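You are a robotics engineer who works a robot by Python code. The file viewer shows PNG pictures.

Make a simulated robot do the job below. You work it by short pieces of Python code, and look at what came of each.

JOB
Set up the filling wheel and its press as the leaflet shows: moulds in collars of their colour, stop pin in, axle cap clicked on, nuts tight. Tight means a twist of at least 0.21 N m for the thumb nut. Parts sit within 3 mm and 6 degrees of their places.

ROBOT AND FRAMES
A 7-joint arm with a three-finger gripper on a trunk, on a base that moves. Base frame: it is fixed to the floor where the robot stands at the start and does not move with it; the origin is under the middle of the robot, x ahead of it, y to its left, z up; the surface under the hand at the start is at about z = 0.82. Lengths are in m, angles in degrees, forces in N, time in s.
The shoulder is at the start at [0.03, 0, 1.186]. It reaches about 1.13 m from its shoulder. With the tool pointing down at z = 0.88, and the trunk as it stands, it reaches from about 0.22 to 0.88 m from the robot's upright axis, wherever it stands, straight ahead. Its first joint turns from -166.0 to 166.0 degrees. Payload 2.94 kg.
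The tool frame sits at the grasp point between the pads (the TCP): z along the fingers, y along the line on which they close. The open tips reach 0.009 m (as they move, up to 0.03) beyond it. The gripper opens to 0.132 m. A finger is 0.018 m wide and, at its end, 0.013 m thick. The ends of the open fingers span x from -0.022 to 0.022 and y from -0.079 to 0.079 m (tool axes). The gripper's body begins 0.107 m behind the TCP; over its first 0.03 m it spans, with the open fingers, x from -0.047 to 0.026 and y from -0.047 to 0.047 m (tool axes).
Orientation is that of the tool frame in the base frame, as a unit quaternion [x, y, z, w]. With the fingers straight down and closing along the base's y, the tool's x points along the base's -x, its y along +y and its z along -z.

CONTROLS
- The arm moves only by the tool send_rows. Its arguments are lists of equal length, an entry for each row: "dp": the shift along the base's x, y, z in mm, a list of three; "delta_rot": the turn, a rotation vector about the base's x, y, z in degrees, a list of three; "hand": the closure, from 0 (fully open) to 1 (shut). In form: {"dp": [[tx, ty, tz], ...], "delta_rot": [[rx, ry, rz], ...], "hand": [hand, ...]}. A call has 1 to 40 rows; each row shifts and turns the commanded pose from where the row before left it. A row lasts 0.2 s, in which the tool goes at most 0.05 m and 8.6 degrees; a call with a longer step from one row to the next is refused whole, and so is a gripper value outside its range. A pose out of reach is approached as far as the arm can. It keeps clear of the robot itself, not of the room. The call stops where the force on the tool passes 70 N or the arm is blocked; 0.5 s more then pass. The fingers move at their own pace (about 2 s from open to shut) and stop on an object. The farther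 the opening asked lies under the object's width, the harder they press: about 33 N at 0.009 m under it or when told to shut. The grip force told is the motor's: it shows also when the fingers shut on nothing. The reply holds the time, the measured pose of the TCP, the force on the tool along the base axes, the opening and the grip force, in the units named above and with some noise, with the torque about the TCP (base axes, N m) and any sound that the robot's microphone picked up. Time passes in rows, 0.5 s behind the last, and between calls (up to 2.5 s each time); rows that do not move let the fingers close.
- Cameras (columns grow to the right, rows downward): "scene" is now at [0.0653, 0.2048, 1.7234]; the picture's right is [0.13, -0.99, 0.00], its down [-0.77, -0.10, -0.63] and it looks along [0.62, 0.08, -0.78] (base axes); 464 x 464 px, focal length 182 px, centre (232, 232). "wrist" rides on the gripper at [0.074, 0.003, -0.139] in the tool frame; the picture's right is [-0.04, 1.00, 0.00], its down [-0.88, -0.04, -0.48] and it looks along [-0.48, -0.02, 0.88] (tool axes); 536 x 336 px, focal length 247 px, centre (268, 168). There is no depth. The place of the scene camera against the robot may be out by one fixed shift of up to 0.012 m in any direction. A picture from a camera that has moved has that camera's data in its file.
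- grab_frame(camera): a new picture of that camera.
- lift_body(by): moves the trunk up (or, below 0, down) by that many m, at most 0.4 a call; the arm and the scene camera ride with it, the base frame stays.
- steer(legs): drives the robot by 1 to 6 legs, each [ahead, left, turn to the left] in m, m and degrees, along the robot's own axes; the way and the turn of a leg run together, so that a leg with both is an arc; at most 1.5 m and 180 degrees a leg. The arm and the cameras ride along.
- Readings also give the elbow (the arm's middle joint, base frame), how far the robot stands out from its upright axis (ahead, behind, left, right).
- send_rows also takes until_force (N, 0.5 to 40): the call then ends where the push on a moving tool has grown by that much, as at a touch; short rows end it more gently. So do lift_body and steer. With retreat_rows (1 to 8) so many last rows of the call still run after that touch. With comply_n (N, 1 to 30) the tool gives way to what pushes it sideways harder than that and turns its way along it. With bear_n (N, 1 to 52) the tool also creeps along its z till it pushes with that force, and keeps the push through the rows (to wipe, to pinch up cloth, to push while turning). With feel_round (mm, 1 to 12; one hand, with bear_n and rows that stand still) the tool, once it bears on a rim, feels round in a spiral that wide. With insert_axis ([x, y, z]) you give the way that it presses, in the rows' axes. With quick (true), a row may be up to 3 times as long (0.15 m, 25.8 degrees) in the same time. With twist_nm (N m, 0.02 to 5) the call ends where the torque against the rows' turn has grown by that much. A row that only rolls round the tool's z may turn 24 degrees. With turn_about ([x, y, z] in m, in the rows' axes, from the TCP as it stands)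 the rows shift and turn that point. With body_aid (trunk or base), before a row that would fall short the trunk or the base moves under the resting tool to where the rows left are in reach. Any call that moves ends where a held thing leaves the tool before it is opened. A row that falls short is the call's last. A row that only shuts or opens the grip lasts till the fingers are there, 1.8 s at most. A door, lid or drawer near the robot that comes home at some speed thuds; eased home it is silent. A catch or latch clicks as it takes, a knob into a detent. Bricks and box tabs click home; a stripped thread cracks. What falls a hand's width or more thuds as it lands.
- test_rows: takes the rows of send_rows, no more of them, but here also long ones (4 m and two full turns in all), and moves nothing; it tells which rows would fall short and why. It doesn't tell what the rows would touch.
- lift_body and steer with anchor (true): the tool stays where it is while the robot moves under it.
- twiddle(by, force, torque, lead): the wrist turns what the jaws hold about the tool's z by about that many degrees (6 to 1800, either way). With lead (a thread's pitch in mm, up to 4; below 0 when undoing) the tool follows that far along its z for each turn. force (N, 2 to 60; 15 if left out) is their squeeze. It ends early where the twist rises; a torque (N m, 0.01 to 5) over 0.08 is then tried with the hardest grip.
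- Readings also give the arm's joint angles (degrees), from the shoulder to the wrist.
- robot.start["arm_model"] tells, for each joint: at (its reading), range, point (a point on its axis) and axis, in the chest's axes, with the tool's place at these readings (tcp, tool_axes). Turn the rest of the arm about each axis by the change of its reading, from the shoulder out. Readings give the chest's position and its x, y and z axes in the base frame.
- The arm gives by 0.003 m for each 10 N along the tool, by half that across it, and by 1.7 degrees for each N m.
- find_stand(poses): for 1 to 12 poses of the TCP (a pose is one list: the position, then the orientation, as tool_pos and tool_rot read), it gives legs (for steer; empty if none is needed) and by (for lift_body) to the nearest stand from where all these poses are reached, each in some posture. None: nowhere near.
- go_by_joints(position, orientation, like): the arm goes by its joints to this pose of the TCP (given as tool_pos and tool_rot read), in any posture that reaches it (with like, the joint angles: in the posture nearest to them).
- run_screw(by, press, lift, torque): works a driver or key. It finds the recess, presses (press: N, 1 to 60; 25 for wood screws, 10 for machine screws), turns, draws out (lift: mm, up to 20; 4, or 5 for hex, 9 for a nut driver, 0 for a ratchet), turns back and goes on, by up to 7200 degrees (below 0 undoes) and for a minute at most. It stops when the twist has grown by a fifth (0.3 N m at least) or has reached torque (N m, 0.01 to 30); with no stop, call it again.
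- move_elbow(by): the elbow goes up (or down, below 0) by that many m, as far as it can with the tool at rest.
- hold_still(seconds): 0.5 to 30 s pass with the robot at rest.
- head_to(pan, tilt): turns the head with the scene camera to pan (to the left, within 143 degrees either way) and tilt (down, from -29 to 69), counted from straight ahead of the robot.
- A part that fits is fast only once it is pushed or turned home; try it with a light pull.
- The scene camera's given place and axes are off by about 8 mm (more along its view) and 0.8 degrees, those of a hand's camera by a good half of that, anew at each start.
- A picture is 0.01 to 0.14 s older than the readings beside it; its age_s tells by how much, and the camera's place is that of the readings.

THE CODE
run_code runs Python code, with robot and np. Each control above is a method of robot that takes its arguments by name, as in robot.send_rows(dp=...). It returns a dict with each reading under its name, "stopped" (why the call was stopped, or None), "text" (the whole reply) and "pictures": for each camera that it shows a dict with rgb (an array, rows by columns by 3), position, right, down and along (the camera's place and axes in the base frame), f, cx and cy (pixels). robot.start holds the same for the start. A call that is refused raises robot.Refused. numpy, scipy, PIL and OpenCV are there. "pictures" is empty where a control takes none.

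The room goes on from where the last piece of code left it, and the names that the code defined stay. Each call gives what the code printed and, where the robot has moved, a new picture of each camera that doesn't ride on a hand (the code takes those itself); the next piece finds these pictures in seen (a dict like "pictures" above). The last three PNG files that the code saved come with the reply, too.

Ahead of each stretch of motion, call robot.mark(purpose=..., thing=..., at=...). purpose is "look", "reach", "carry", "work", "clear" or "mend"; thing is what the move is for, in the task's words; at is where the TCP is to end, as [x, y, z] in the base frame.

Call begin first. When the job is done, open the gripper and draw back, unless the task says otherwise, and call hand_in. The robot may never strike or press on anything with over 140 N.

Request:
begin()

```text
The code runs in /workdir/runs/start0.
clock: 0.0
tool_pos: [0.4838, 0.1201, 1.2108]
tool_rot: [0.0, 1.0, -0.001, -0.001]
ft_force: [0.5, 0.2, 0.0]
moment: [0.01, 0.01, 0.02]
opening: 0.1319
grip_force: 0.0
joint angles: [-14.7, -2.9, 14.4, 103.9, 0.0, 64.5, 14.7]
elbow: [0.1021, 0.0179, 1.6218]
trunk travel left (down, up): [-0.25, 0.29]
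robot x, y, heading: [-0.0007, 0.0002, 0.1]
stands out: [0.54, 0.27, 0.285, 0.27]
chest position: [0.0025, 0.0022, 1.1842]
chest axes: [[1.0, 0.0, -0.0032], [0.0, 1.0, -0.0017], [0.0032, 0.0017, 1.0]]
head pan, tilt: [7.5, 50.8]
at 0 s; pictures: scene
```

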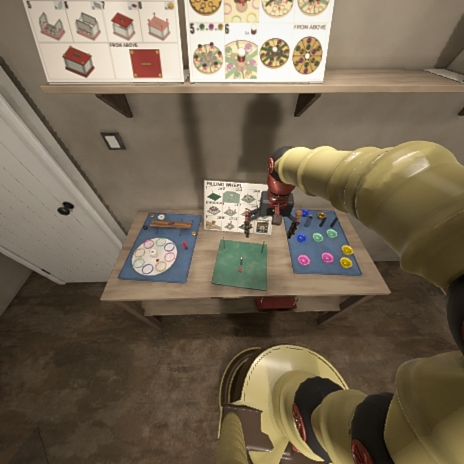

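```python
import numpy as np, cv2
from PIL import Image
print(robot.start.keys())
print(robot.start['arm_model'])
def save(p,name,scale=2,crop=None):
    im=p['rgb'] if isinstance(p,dict) else p
    if crop: im=im[crop[1]:crop[3],crop[0]:crop[2]]
    im=cv2.resize(im,None,fx=scale,fy=scale,interpolation=cv2.INTER_CUBIC)
    Image.fromarray(im).save(name)
r=robot.grab_frame(camera='wrist'); w0=r['pictures']['wrist']
r=robot.grab_frame(camera='scene'); s0=r['pictures']['scene']
print({k:v for k,v in w0.items() if k!='rgb'})
print({k:v for k,v in s0.items() if k!='rgb'})
save(w0,'w0.png',3)
save(s0,'s0.png',5,(95,165,395,315))
```

```text
dict_keys(['stopped', 'text', 'clock', 'tool_pos', 'tool_rot', 'ft_force', 'moment', 'opening', 'grip_force', 'joint angles', 'elbow', 'trunk travel left (down, up)', 'robot x, y, heading', 'stands out', 'chest position', 'chest axes', 'head pan, tilt', 'pictures', 'arm_model'])
{'at': [-14.69, -2.89, 14.36, 103.91, 0.01, 64.49, 14.69], 'range': [[-164.0, 164.0], [-84.0, 118.0], [-26.0, 95.0], [2.0, 147.0], [-164.0, 164.0], [-115.0, 115.0], [-172.0, 172.0]], 'point': [[0.0268, -0.0017, -0.1768], [0.0262, -0.002, 0.0012], [0.0145, -0.0052, 0.2244], [0.0963, 0.016, 0.4356], [0.229, 0.0509, 0.4171], [0.4747, 0.1154, 0.2977], [0.4751, 0.1155, 0.2277]], 'axis': [[0.0032, 0.0017, -1.0], [-0.2536, 0.9673, 0.0008], [-0.2536, 0.9673, 0.0008], [-0.2536, 0.9673, 0.0008], [0.8754, 0.2299, -0.4253], [-0.2536, 0.9673, 0.0009], [0.0055, 0.0023, -1.0]], 'slides': [False, False, False, False, False, False, False], 'tcp': [0.4762, 0.116, 0.0297], 'tool_axes': [[-1.0, 0.0, -0.0055], [0.0, 1.0, 0.0023], [0.0055, 0.0023, -1.0]]}
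{'position': array([0.4089, 0.1245, 1.3502]), 'right': array([ 0.0421,  0.9991, -0.0026]), 'down': array([ 0.8791, -0.0358,  0.4753]), 'along': array([ 0.4748, -0.0223, -0.8798]), 'f': 247.4, 'cx': 268.0, 'cy': 168.0, 'age_s': 0.074}
{'position': array([0.0653, 0.2048, 1.7234]), 'right': array([ 0.1312, -0.9914,  0.0012]), 'down': array([-0.7703, -0.1027, -0.6293]), 'along': array([ 0.624 ,  0.0816, -0.7771]), 'f': 182.1, 'cx': 232.0, 'cy': 232.0, 'age_s': 0.099}
at 0 s; pictures: w0.png, s0.png
```

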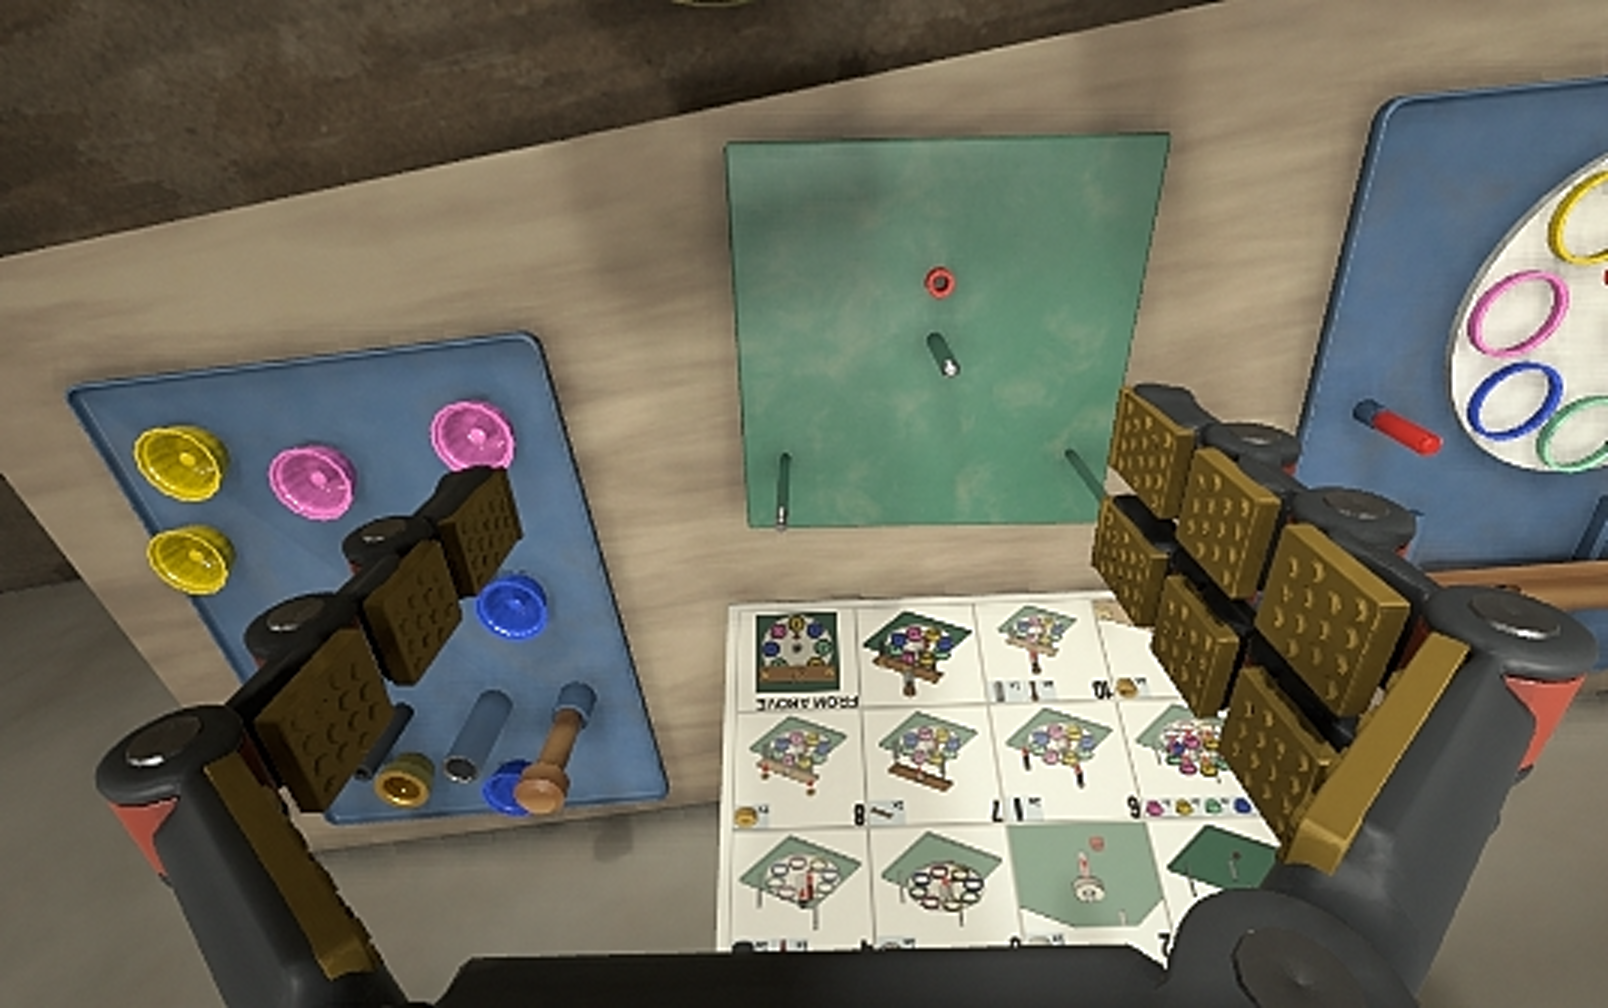

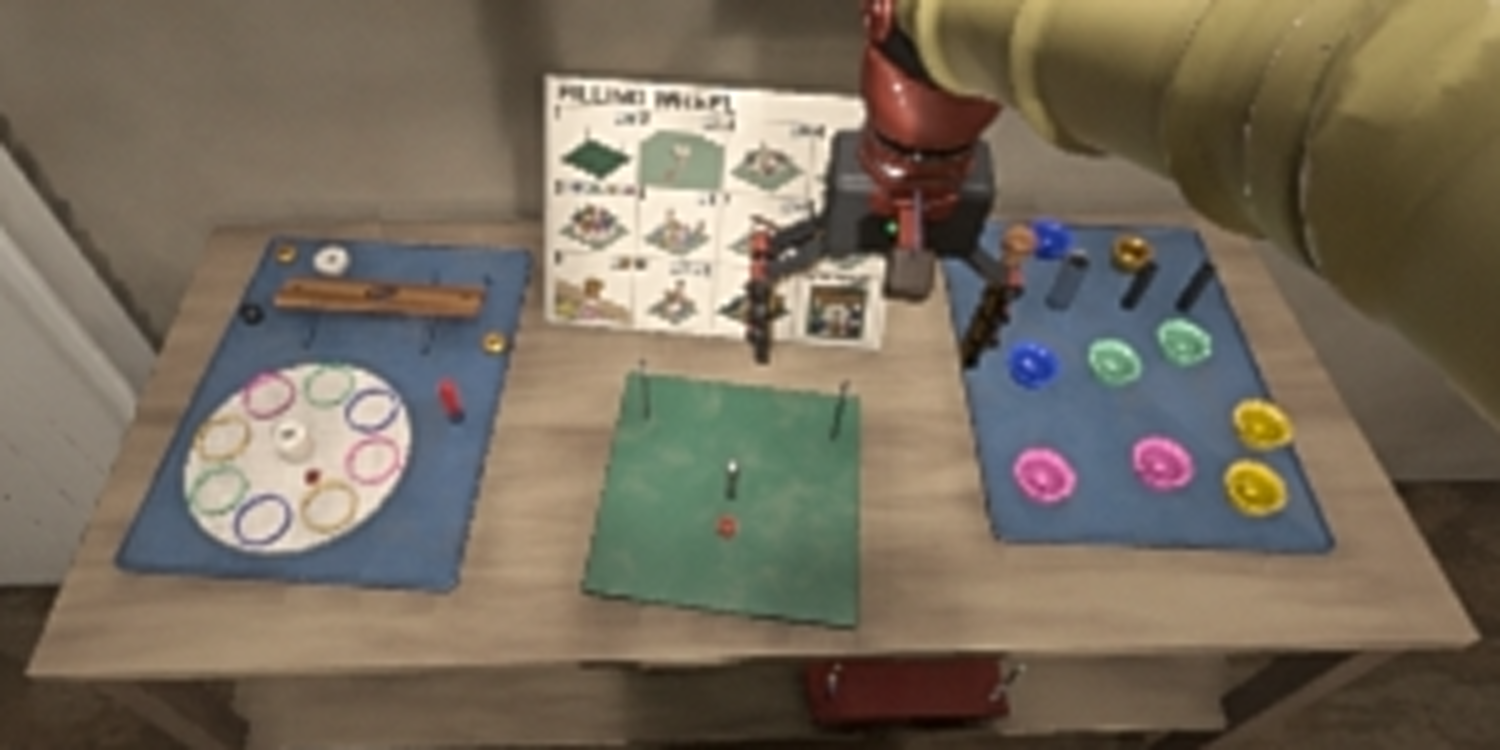

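```python
def avg(cam,n=6):
    ps=[robot.grab_frame(camera=cam)['pictures'][cam] for i in range(n)]
    p=dict(ps[-1]); p['rgb']=np.mean([q['rgb'].astype(float) for q in ps],0).round().astype(np.uint8)
    return p
w0=avg('wrist'); s0=avg('scene')
im=w0['rgb'][190:325,230:440][::-1,::-1].copy()
save(im,'a.png',7)
save(s0,'b.png',12,(195,172,285,242))
print(robot.hold_still.__doc__)
print(r['text'])
```

```text
None
taken
at 0 s; pictures: a.png, b.png
```

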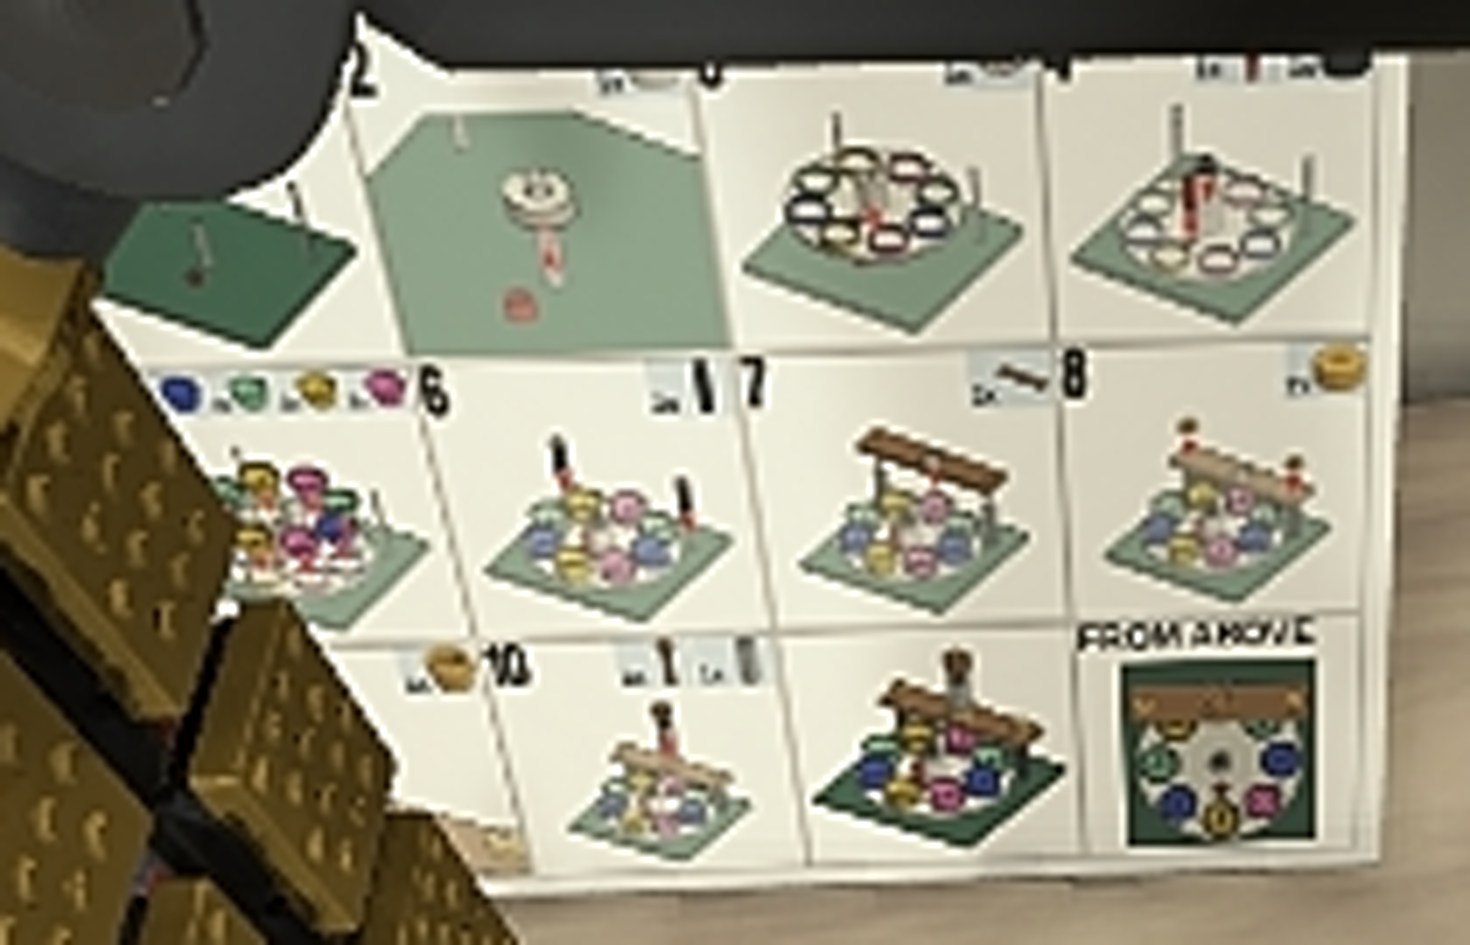

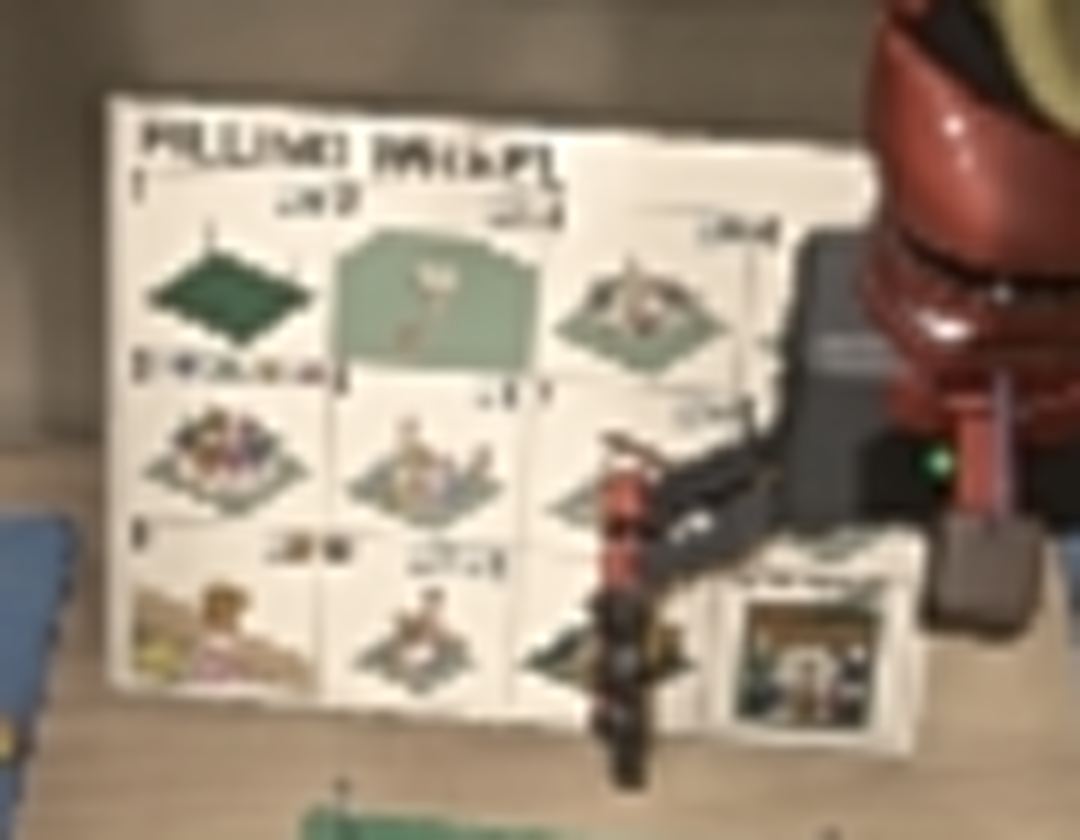

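```python
from scipy.spatial.transform import Rotation as Rot
def ray(p,u,v):
    d=p['along']+p['right']*(u-p['cx'])/p['f']+p['down']*(v-p['cy'])/p['f']
    return np.array(p['position']),d/np.linalg.norm(d)
def bp(p,u,v,z):
    o,d=ray(p,u,v); return o+d*(z-o[2])/d[2]
def proj(p,X):
    X=np.asarray(X)-p['position']
    z=X@p['along']
    return np.stack([p['cx']+p['f']*(X@p['right'])/z,p['cy']+p['f']*(X@p['down'])/z],-1)
def tri(obs):
    A=np.zeros((3,3));b=np.zeros(3)
    for p,u,v in obs:
        o,d=ray(p,u,v);M=np.eye(3)-np.outer(d,d);A+=M;b+=M@o
    X=np.linalg.solve(A,b)
    return X,[np.round(proj(p,X)-[u,v],1) for p,u,v in obs]
np.set_printoptions(precision=4,suppress=True,linewidth=150)
S=lambda x,y:(s0,95+x/5,165+y/5)
W=lambda x,y:(w0,x/3,y/3)
for n,a,b in [('base NR',(857,628),(726,143)),('base NL',(584,592),(1169,133)),('base FR',(860,397),(749,527)),('red',(727,526),(939,282)),('axle top',(733,466),(950,368)),('post R top',(846,383),(781,527)),('leaf BR',(880,351),(729,605)),('pink1',(1045,475),(473,437)),('yel',(1256,488),(180,463)),('plunger top',(1018,240),(541,793)),('pin top',(445,386),(1430,443))]:
    print(n,*tri([S(*a),W(*b)]))
for n,a,z in [('washer',(331,260),.83),('nut1',(286,254),.83),('nut2',(494,343),.83),('cap',(251,314),.83),('bridgeL',(278,295),.87),('bridgeR',(484,301),.87),('hub',(289,435),.86),('leafBL',(546,325),.82),('leafBR',(880,351),.82)]:
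    print(n,bp(*S(*a),z))
save(s0,'b.png',12,(112,200,212,290))
save(s0,'c.png',12,(275,195,375,285))
```

```text
base NR [0.4291 0.0761 0.8342] [array([0.6, 0.1]), array([1.4, 0.1])]
base NL [0.4365 0.358  0.8169] [array([0.2, 0.2]), array([0.6, 0.5])]
base FR [0.6942 0.0757 0.8578] [array([1.2, 0.3]), array([2.9, 0.4])]
red [0.5225 0.2149 0.8314] [array([0.7, 0.5]), array([1.9, 1. ])]
axle top [0.5677 0.2157 0.8807] [array([0.6, 0.5]), array([1.7, 1.2])]
post R top [0.6458 0.1043 0.9449] [array([1. , 0.5]), array([2.8, 1. ])]
leaf BR [0.7629 0.0538 0.8621] [array([1. , 0.2]), array([2.5, 0.1])]
pink1 [ 0.5955 -0.1056  0.8931] [array([ 0.1, -0. ]), array([ 0.1, -0.1])]
yel [ 0.6149 -0.3267  0.8789] [array([-0.3,  0.4]), array([-0.8,  1. ])]
plunger top [ 0.8159 -0.0689  1.006 ] [array([0.3, 1.1]), array([1.1, 3.1])]
pin top [0.6419 0.5609 0.8633] [array([0. , 0.2]), array([0.3, 0.6])]
washer [0.8488 0.7902 0.83  ]
nut1 [0.8515 0.855  0.83  ]
nut2 [0.7383 0.5342 0.83  ]
cap [0.7434 0.8563 0.83  ]
bridgeL [0.7471 0.8071 0.87  ]
bridgeR [0.7715 0.5493 0.87  ]
hub [0.5571 0.7162 0.86  ]
leafBL [0.7835 0.4793 0.82  ]
leafBR [0.7975 0.0528 0.82  ]
at 0 s; pictures: b.png, c.png
```

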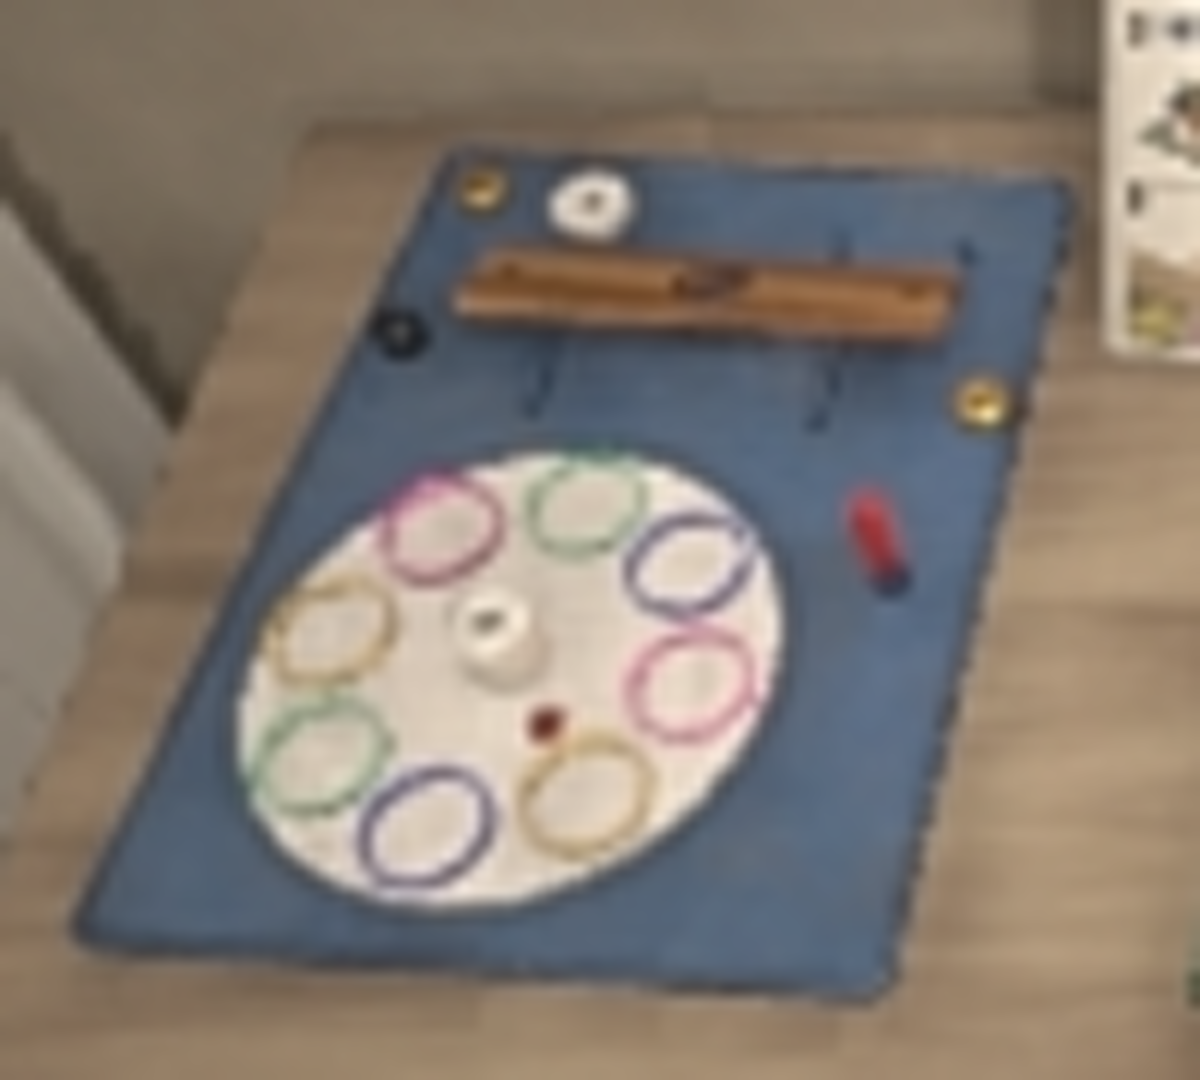

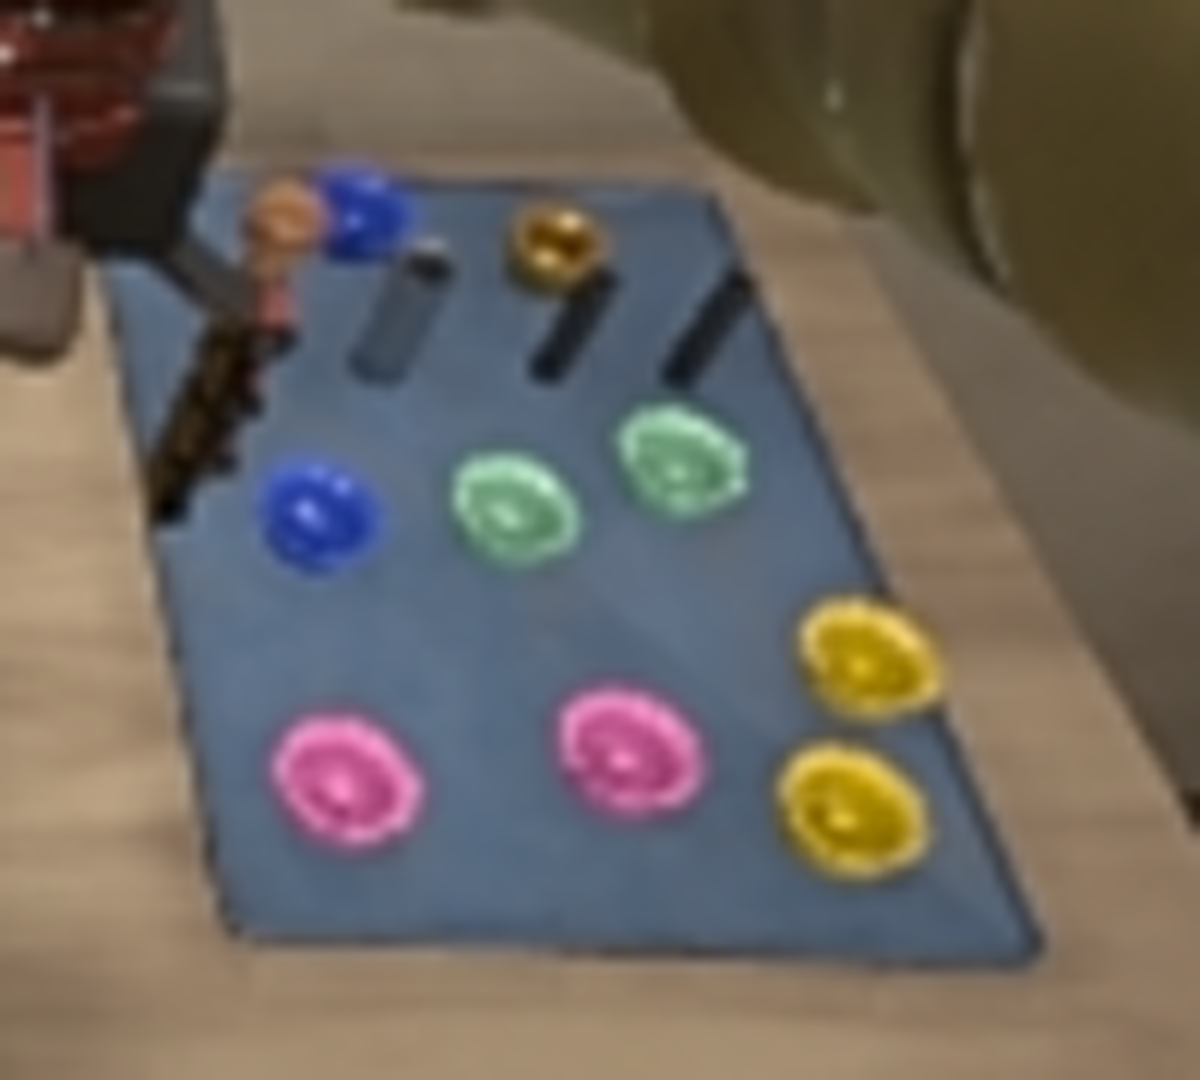

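```python
for n,a,z in [('tFL',(28,676),.82),('tFR',(1478,637),.82),('tFM',(700,660),.82),('tBL',(215,230),.82),('tBR',(1245,215),.82),('blue2',(1050,238),.845),('bush',(1132,252),.84),('sleeve2',(1183,306),.82),('sleeve1',(1128,305),.82),('yel2',(1256,488),.85)]:
    print(n,bp(*S(*a),z))
BL=bp(*S(546,325),.82)
for z in [1.05,1.08,1.1,1.12,1.15]: 
    X=bp(*S(546,75),z); print(X,np.linalg.norm(X-BL))
Rdown=Rot.from_quat([0,1,0,0])
def ori(yaw=0,pitch=0,roll=0):
    # yaw about base z; pitch>0 tips the fingers forward (in the yawed frame)
    return Rot.from_euler('z',yaw,degrees=True)*Rot.from_euler('y',-pitch,degrees=True)*Rot.from_euler('x',roll,degrees=True)*Rdown
def pose(p,R): return list(map(float,p))+list(map(float,R.as_quat()))
print(robot.find_stand(poses=[pose([.85,.79,.83],ori(20)),pose([.57,.215,.9],ori(0)),pose([.745,.856,.83],ori(20))])['text'])
print(robot.find_stand(poses=[pose([.85,.855,.83],ori(20)),pose([.87,-.12,.84],ori(0)),pose([.78,-.33,.86],ori(0))])['text'])
im=s0['rgb']
save(s0,'b.png',3)
```

```text
tFL [0.2799 0.8808 0.82  ]
tFR [ 0.5082 -0.5437  0.82  ]
tFM [0.382  0.2306 0.82  ]
tBL [0.8918 0.9802 0.82  ]
tBR [ 1.1156 -0.4657  0.82  ]
blue2 [ 1.0045 -0.1726  0.845 ]
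bush [ 0.9972 -0.2813  0.84  ]
sleeve2 [ 0.9256 -0.3415  0.82  ]
sleeve1 [ 0.9178 -0.2702  0.82  ]
yel2 [ 0.6365 -0.3471  0.85  ]
[0.9938 0.5004 1.05  ] 0.3123517054133531
[0.9524 0.4872 1.08  ] 0.3101565959912487
[0.9248 0.4784 1.1   ] 0.3136555487238161
[0.8973 0.4696 1.12  ] 0.3209944389971361
[0.8559 0.4565 1.15  ] 0.3386212891271731
legs: [[0.15, 0.525, 0.0]]
by: 0.0
legs: None
by: None
at 0 s; pictures: scene, b.png
```

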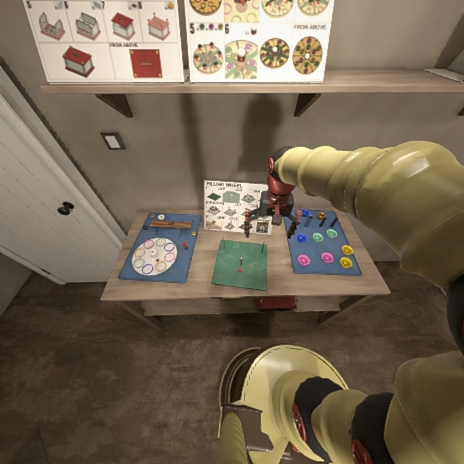

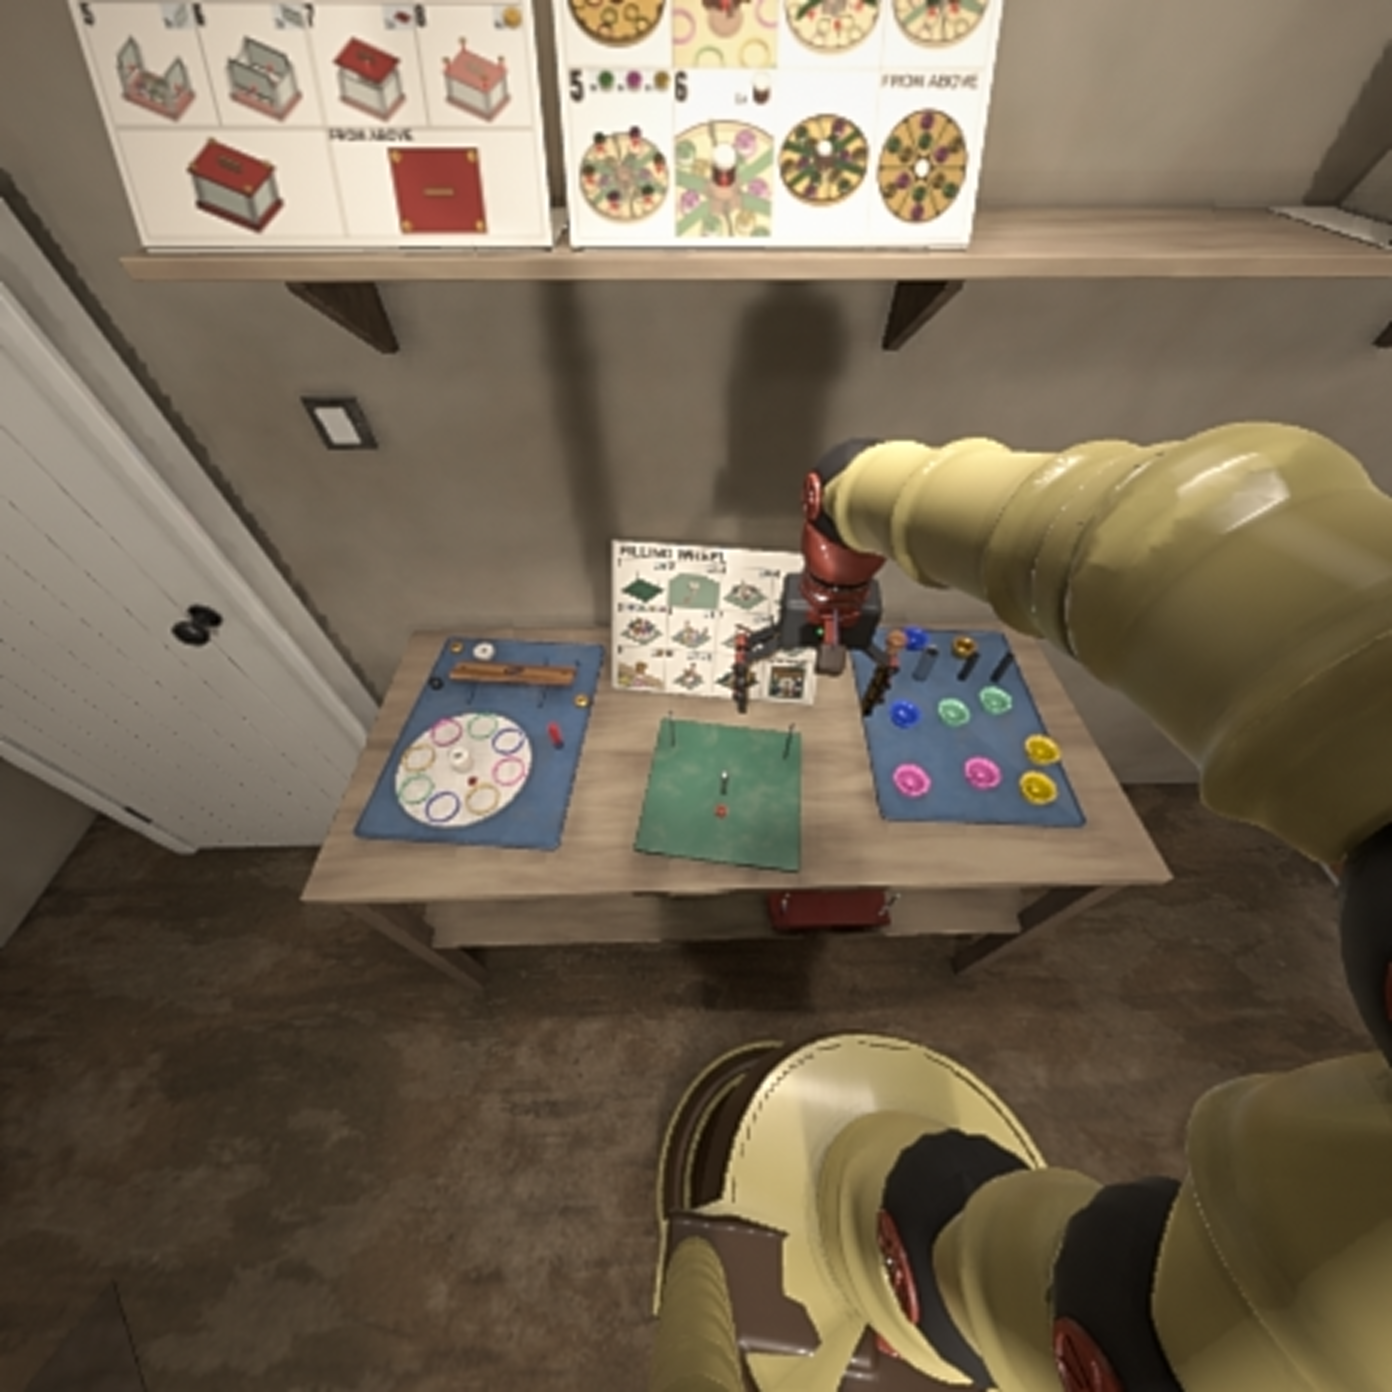

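```python
from scipy.spatial.transform import Slerp
ST={'r':robot.start,'hand':0.0}
LOG=[]
def upd(r):
    if 'tool_pos' in r: ST['r']=r
    return r
def cur():
    r=ST['r']; return np.array(r['tool_pos'],float),Rot.from_quat(r['tool_rot'])
def brief(r=None):
    r=r or ST['r']
    R=Rot.from_quat(r['tool_rot']); e=(R*Rdown.inv()).as_euler('ZYX',degrees=True)
    print('t',r['clock'],'pos',r['tool_pos'],'ypr',np.round(e,2),'F',r['ft_force'],'M',r['moment'],'open',r['opening'],'gf',r['grip_force'],'stop',r['stopped'])
    known=('clock','tool_pos','tool_rot','ft_force','moment','opening','grip_force','joint angles','elbow','trunk travel','robot x','stands out','chest','head pan')
    for l in r['text'].split('\n'):
        if not l.startswith(known): print('   |',l)
def plan(wps,R1=None,hand=None,v=40,w=7.0,rad=0.04,acc=14,hspan=(0,1),rspan=(0,1),start=None):
    p0,R0=start or cur()
    P=[p0]+[np.array(x,float) for x in wps]
    pts=[P[0]]
    for i in range(1,len(P)-1):
        a,b,c=P[i-1],P[i],P[i+1]
        la,lc=np.linalg.norm(b-a),np.linalg.norm(c-b)
        if la<1e-6 or lc<1e-6: continue
        d1=min(rad,la*.5);d2=min(rad,lc*.5)
        A=b+(a-b)/la*d1;C=b+(c-b)/lc*d2
        for t in np.linspace(0,1,12): pts.append((1-t)**2*A+2*t*(1-t)*b+t*t*C)
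    pts.append(P[-1]);pts=np.array(pts)
    s=np.r_[0,np.cumsum(np.linalg.norm(np.diff(pts,axis=0),axis=1))];L=s[-1]*1000
    R1=R1 if R1 is not None else R0
    rv=(R1*R0.inv()).as_rotvec();ang=np.degrees(np.linalg.norm(rv))
    for n in range(1,200):
        k=np.arange(n)+.5
        sp=np.minimum(np.minimum(k,n-k)*acc,v); fr=sp/sp.sum()
        f=np.r_[0,np.cumsum(fr)]
        g=np.clip((f-rspan[0])/(rspan[1]-rspan[0]),0,1)
        if sp.sum()>=L and np.diff(g).max()*ang<=w: break
    X=np.stack([np.interp(f*s[-1],s,pts[:,j]) for j in range(3)],1) if L>1e-6 else np.repeat([p0],n+1,0)
    dp=np.diff(X,axis=0)*1000
    dr=np.outer(np.diff(g),np.degrees(rv))
    h0=ST['hand'];h1=h0 if hand is None else hand
    hs=[h1 if f[i+1]>hspan[0] else h0 for i in range(n)]
    return dict(dp=dp.tolist(),delta_rot=dr.tolist(),hand=[float(h) for h in hs])
def send(rows,**kw):
    n=len(rows['dp'])
    for i in range(0,n,40):
        sub={k:v[i:i+40] for k,v in rows.items()}
        r=upd(robot.send_rows(**sub,**kw)); ST['hand']=sub['hand'][-1]
        if r['stopped']: break
    brief(r); return r
def go(wps,R1=None,hand=None,kw={},**k):
    return send(plan(wps,R1,hand,**k),**kw)
def test(wps,R1=None,**k):
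    print(robot.test_rows(**plan(wps,R1,**k))['text'])
PICS={}
def look(name,n=4,show=True,scale=3,flip=True):
    rs=[robot.grab_frame(camera='wrist') for i in range(n)]
    p=dict(rs[-1]['pictures']['wrist']); p['rgb']=np.mean([q['pictures']['wrist']['rgb'].astype(float) for q in rs],0).round().astype(np.uint8)
    for k in ('position','right','down','along'): p[k]=np.mean([q['pictures']['wrist'][k] for q in rs],0)
    p['tp']=np.array(ST['r']['tool_pos']);p['tq']=np.array(ST['r']['tool_rot']);p['base']=ST['r']['robot x, y, heading']
    PICS[name]=p
    if show: save(p['rgb'][::-1,::-1].copy() if flip else p,name+'.png',scale)
    return p
w0['tp']=np.array(robot.start['tool_pos']);w0['tq']=np.array(robot.start['tool_rot']);PICS['w0']=w0
print(robot.grab_frame(camera='wrist').keys())
test([[.76,.157,1.02]],ori(0,35))
robot.mark(purpose='look',thing='leaflet',at=[.76,.157,1.02])
r=go([[.76,.157,1.02]],ori(0,35))
p=look('l1')
```

```text
dict_keys(['stopped', 'text', 'taken', 'pictures'])
every row is in reach
t 3.5 pos [0.7586, 0.154, 1.0222] ypr [ -0.04 -35.02   0.13] F [-0.3, 0.7, 0.2] M [0.0, -0.02, 0.02] open 0.1319 gf 0.1 stop None
   | joints allow a turn about the tool's z of: [140.0, -230.0]
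at 4 s; pictures: scene, l1.png
```

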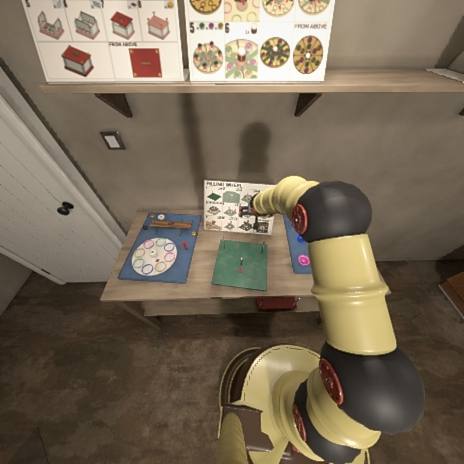

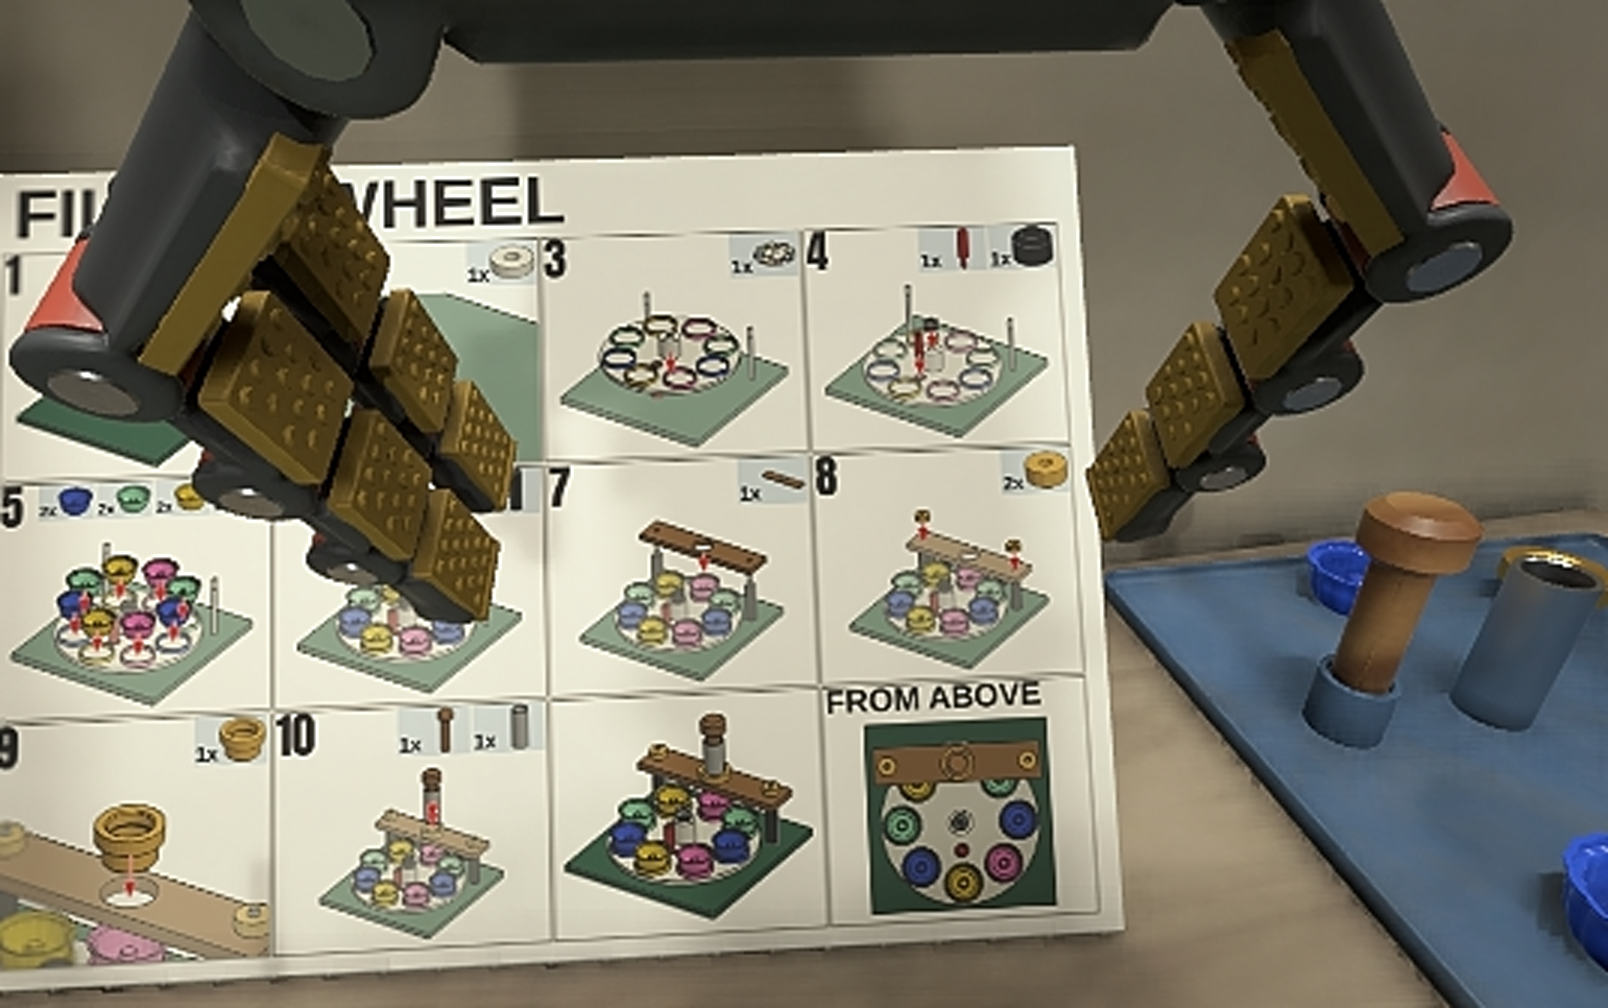

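```python
f=PICS['l1']['rgb'][::-1,::-1].copy()
save(f,'a.png',8,(180,70,365,160))
save(f,'b.png',8,(180,150,375,315))
save(f,'c.png',8,(0,155,185,330))
```

```text
at 4 s; pictures: a.png, b.png, c.png
```

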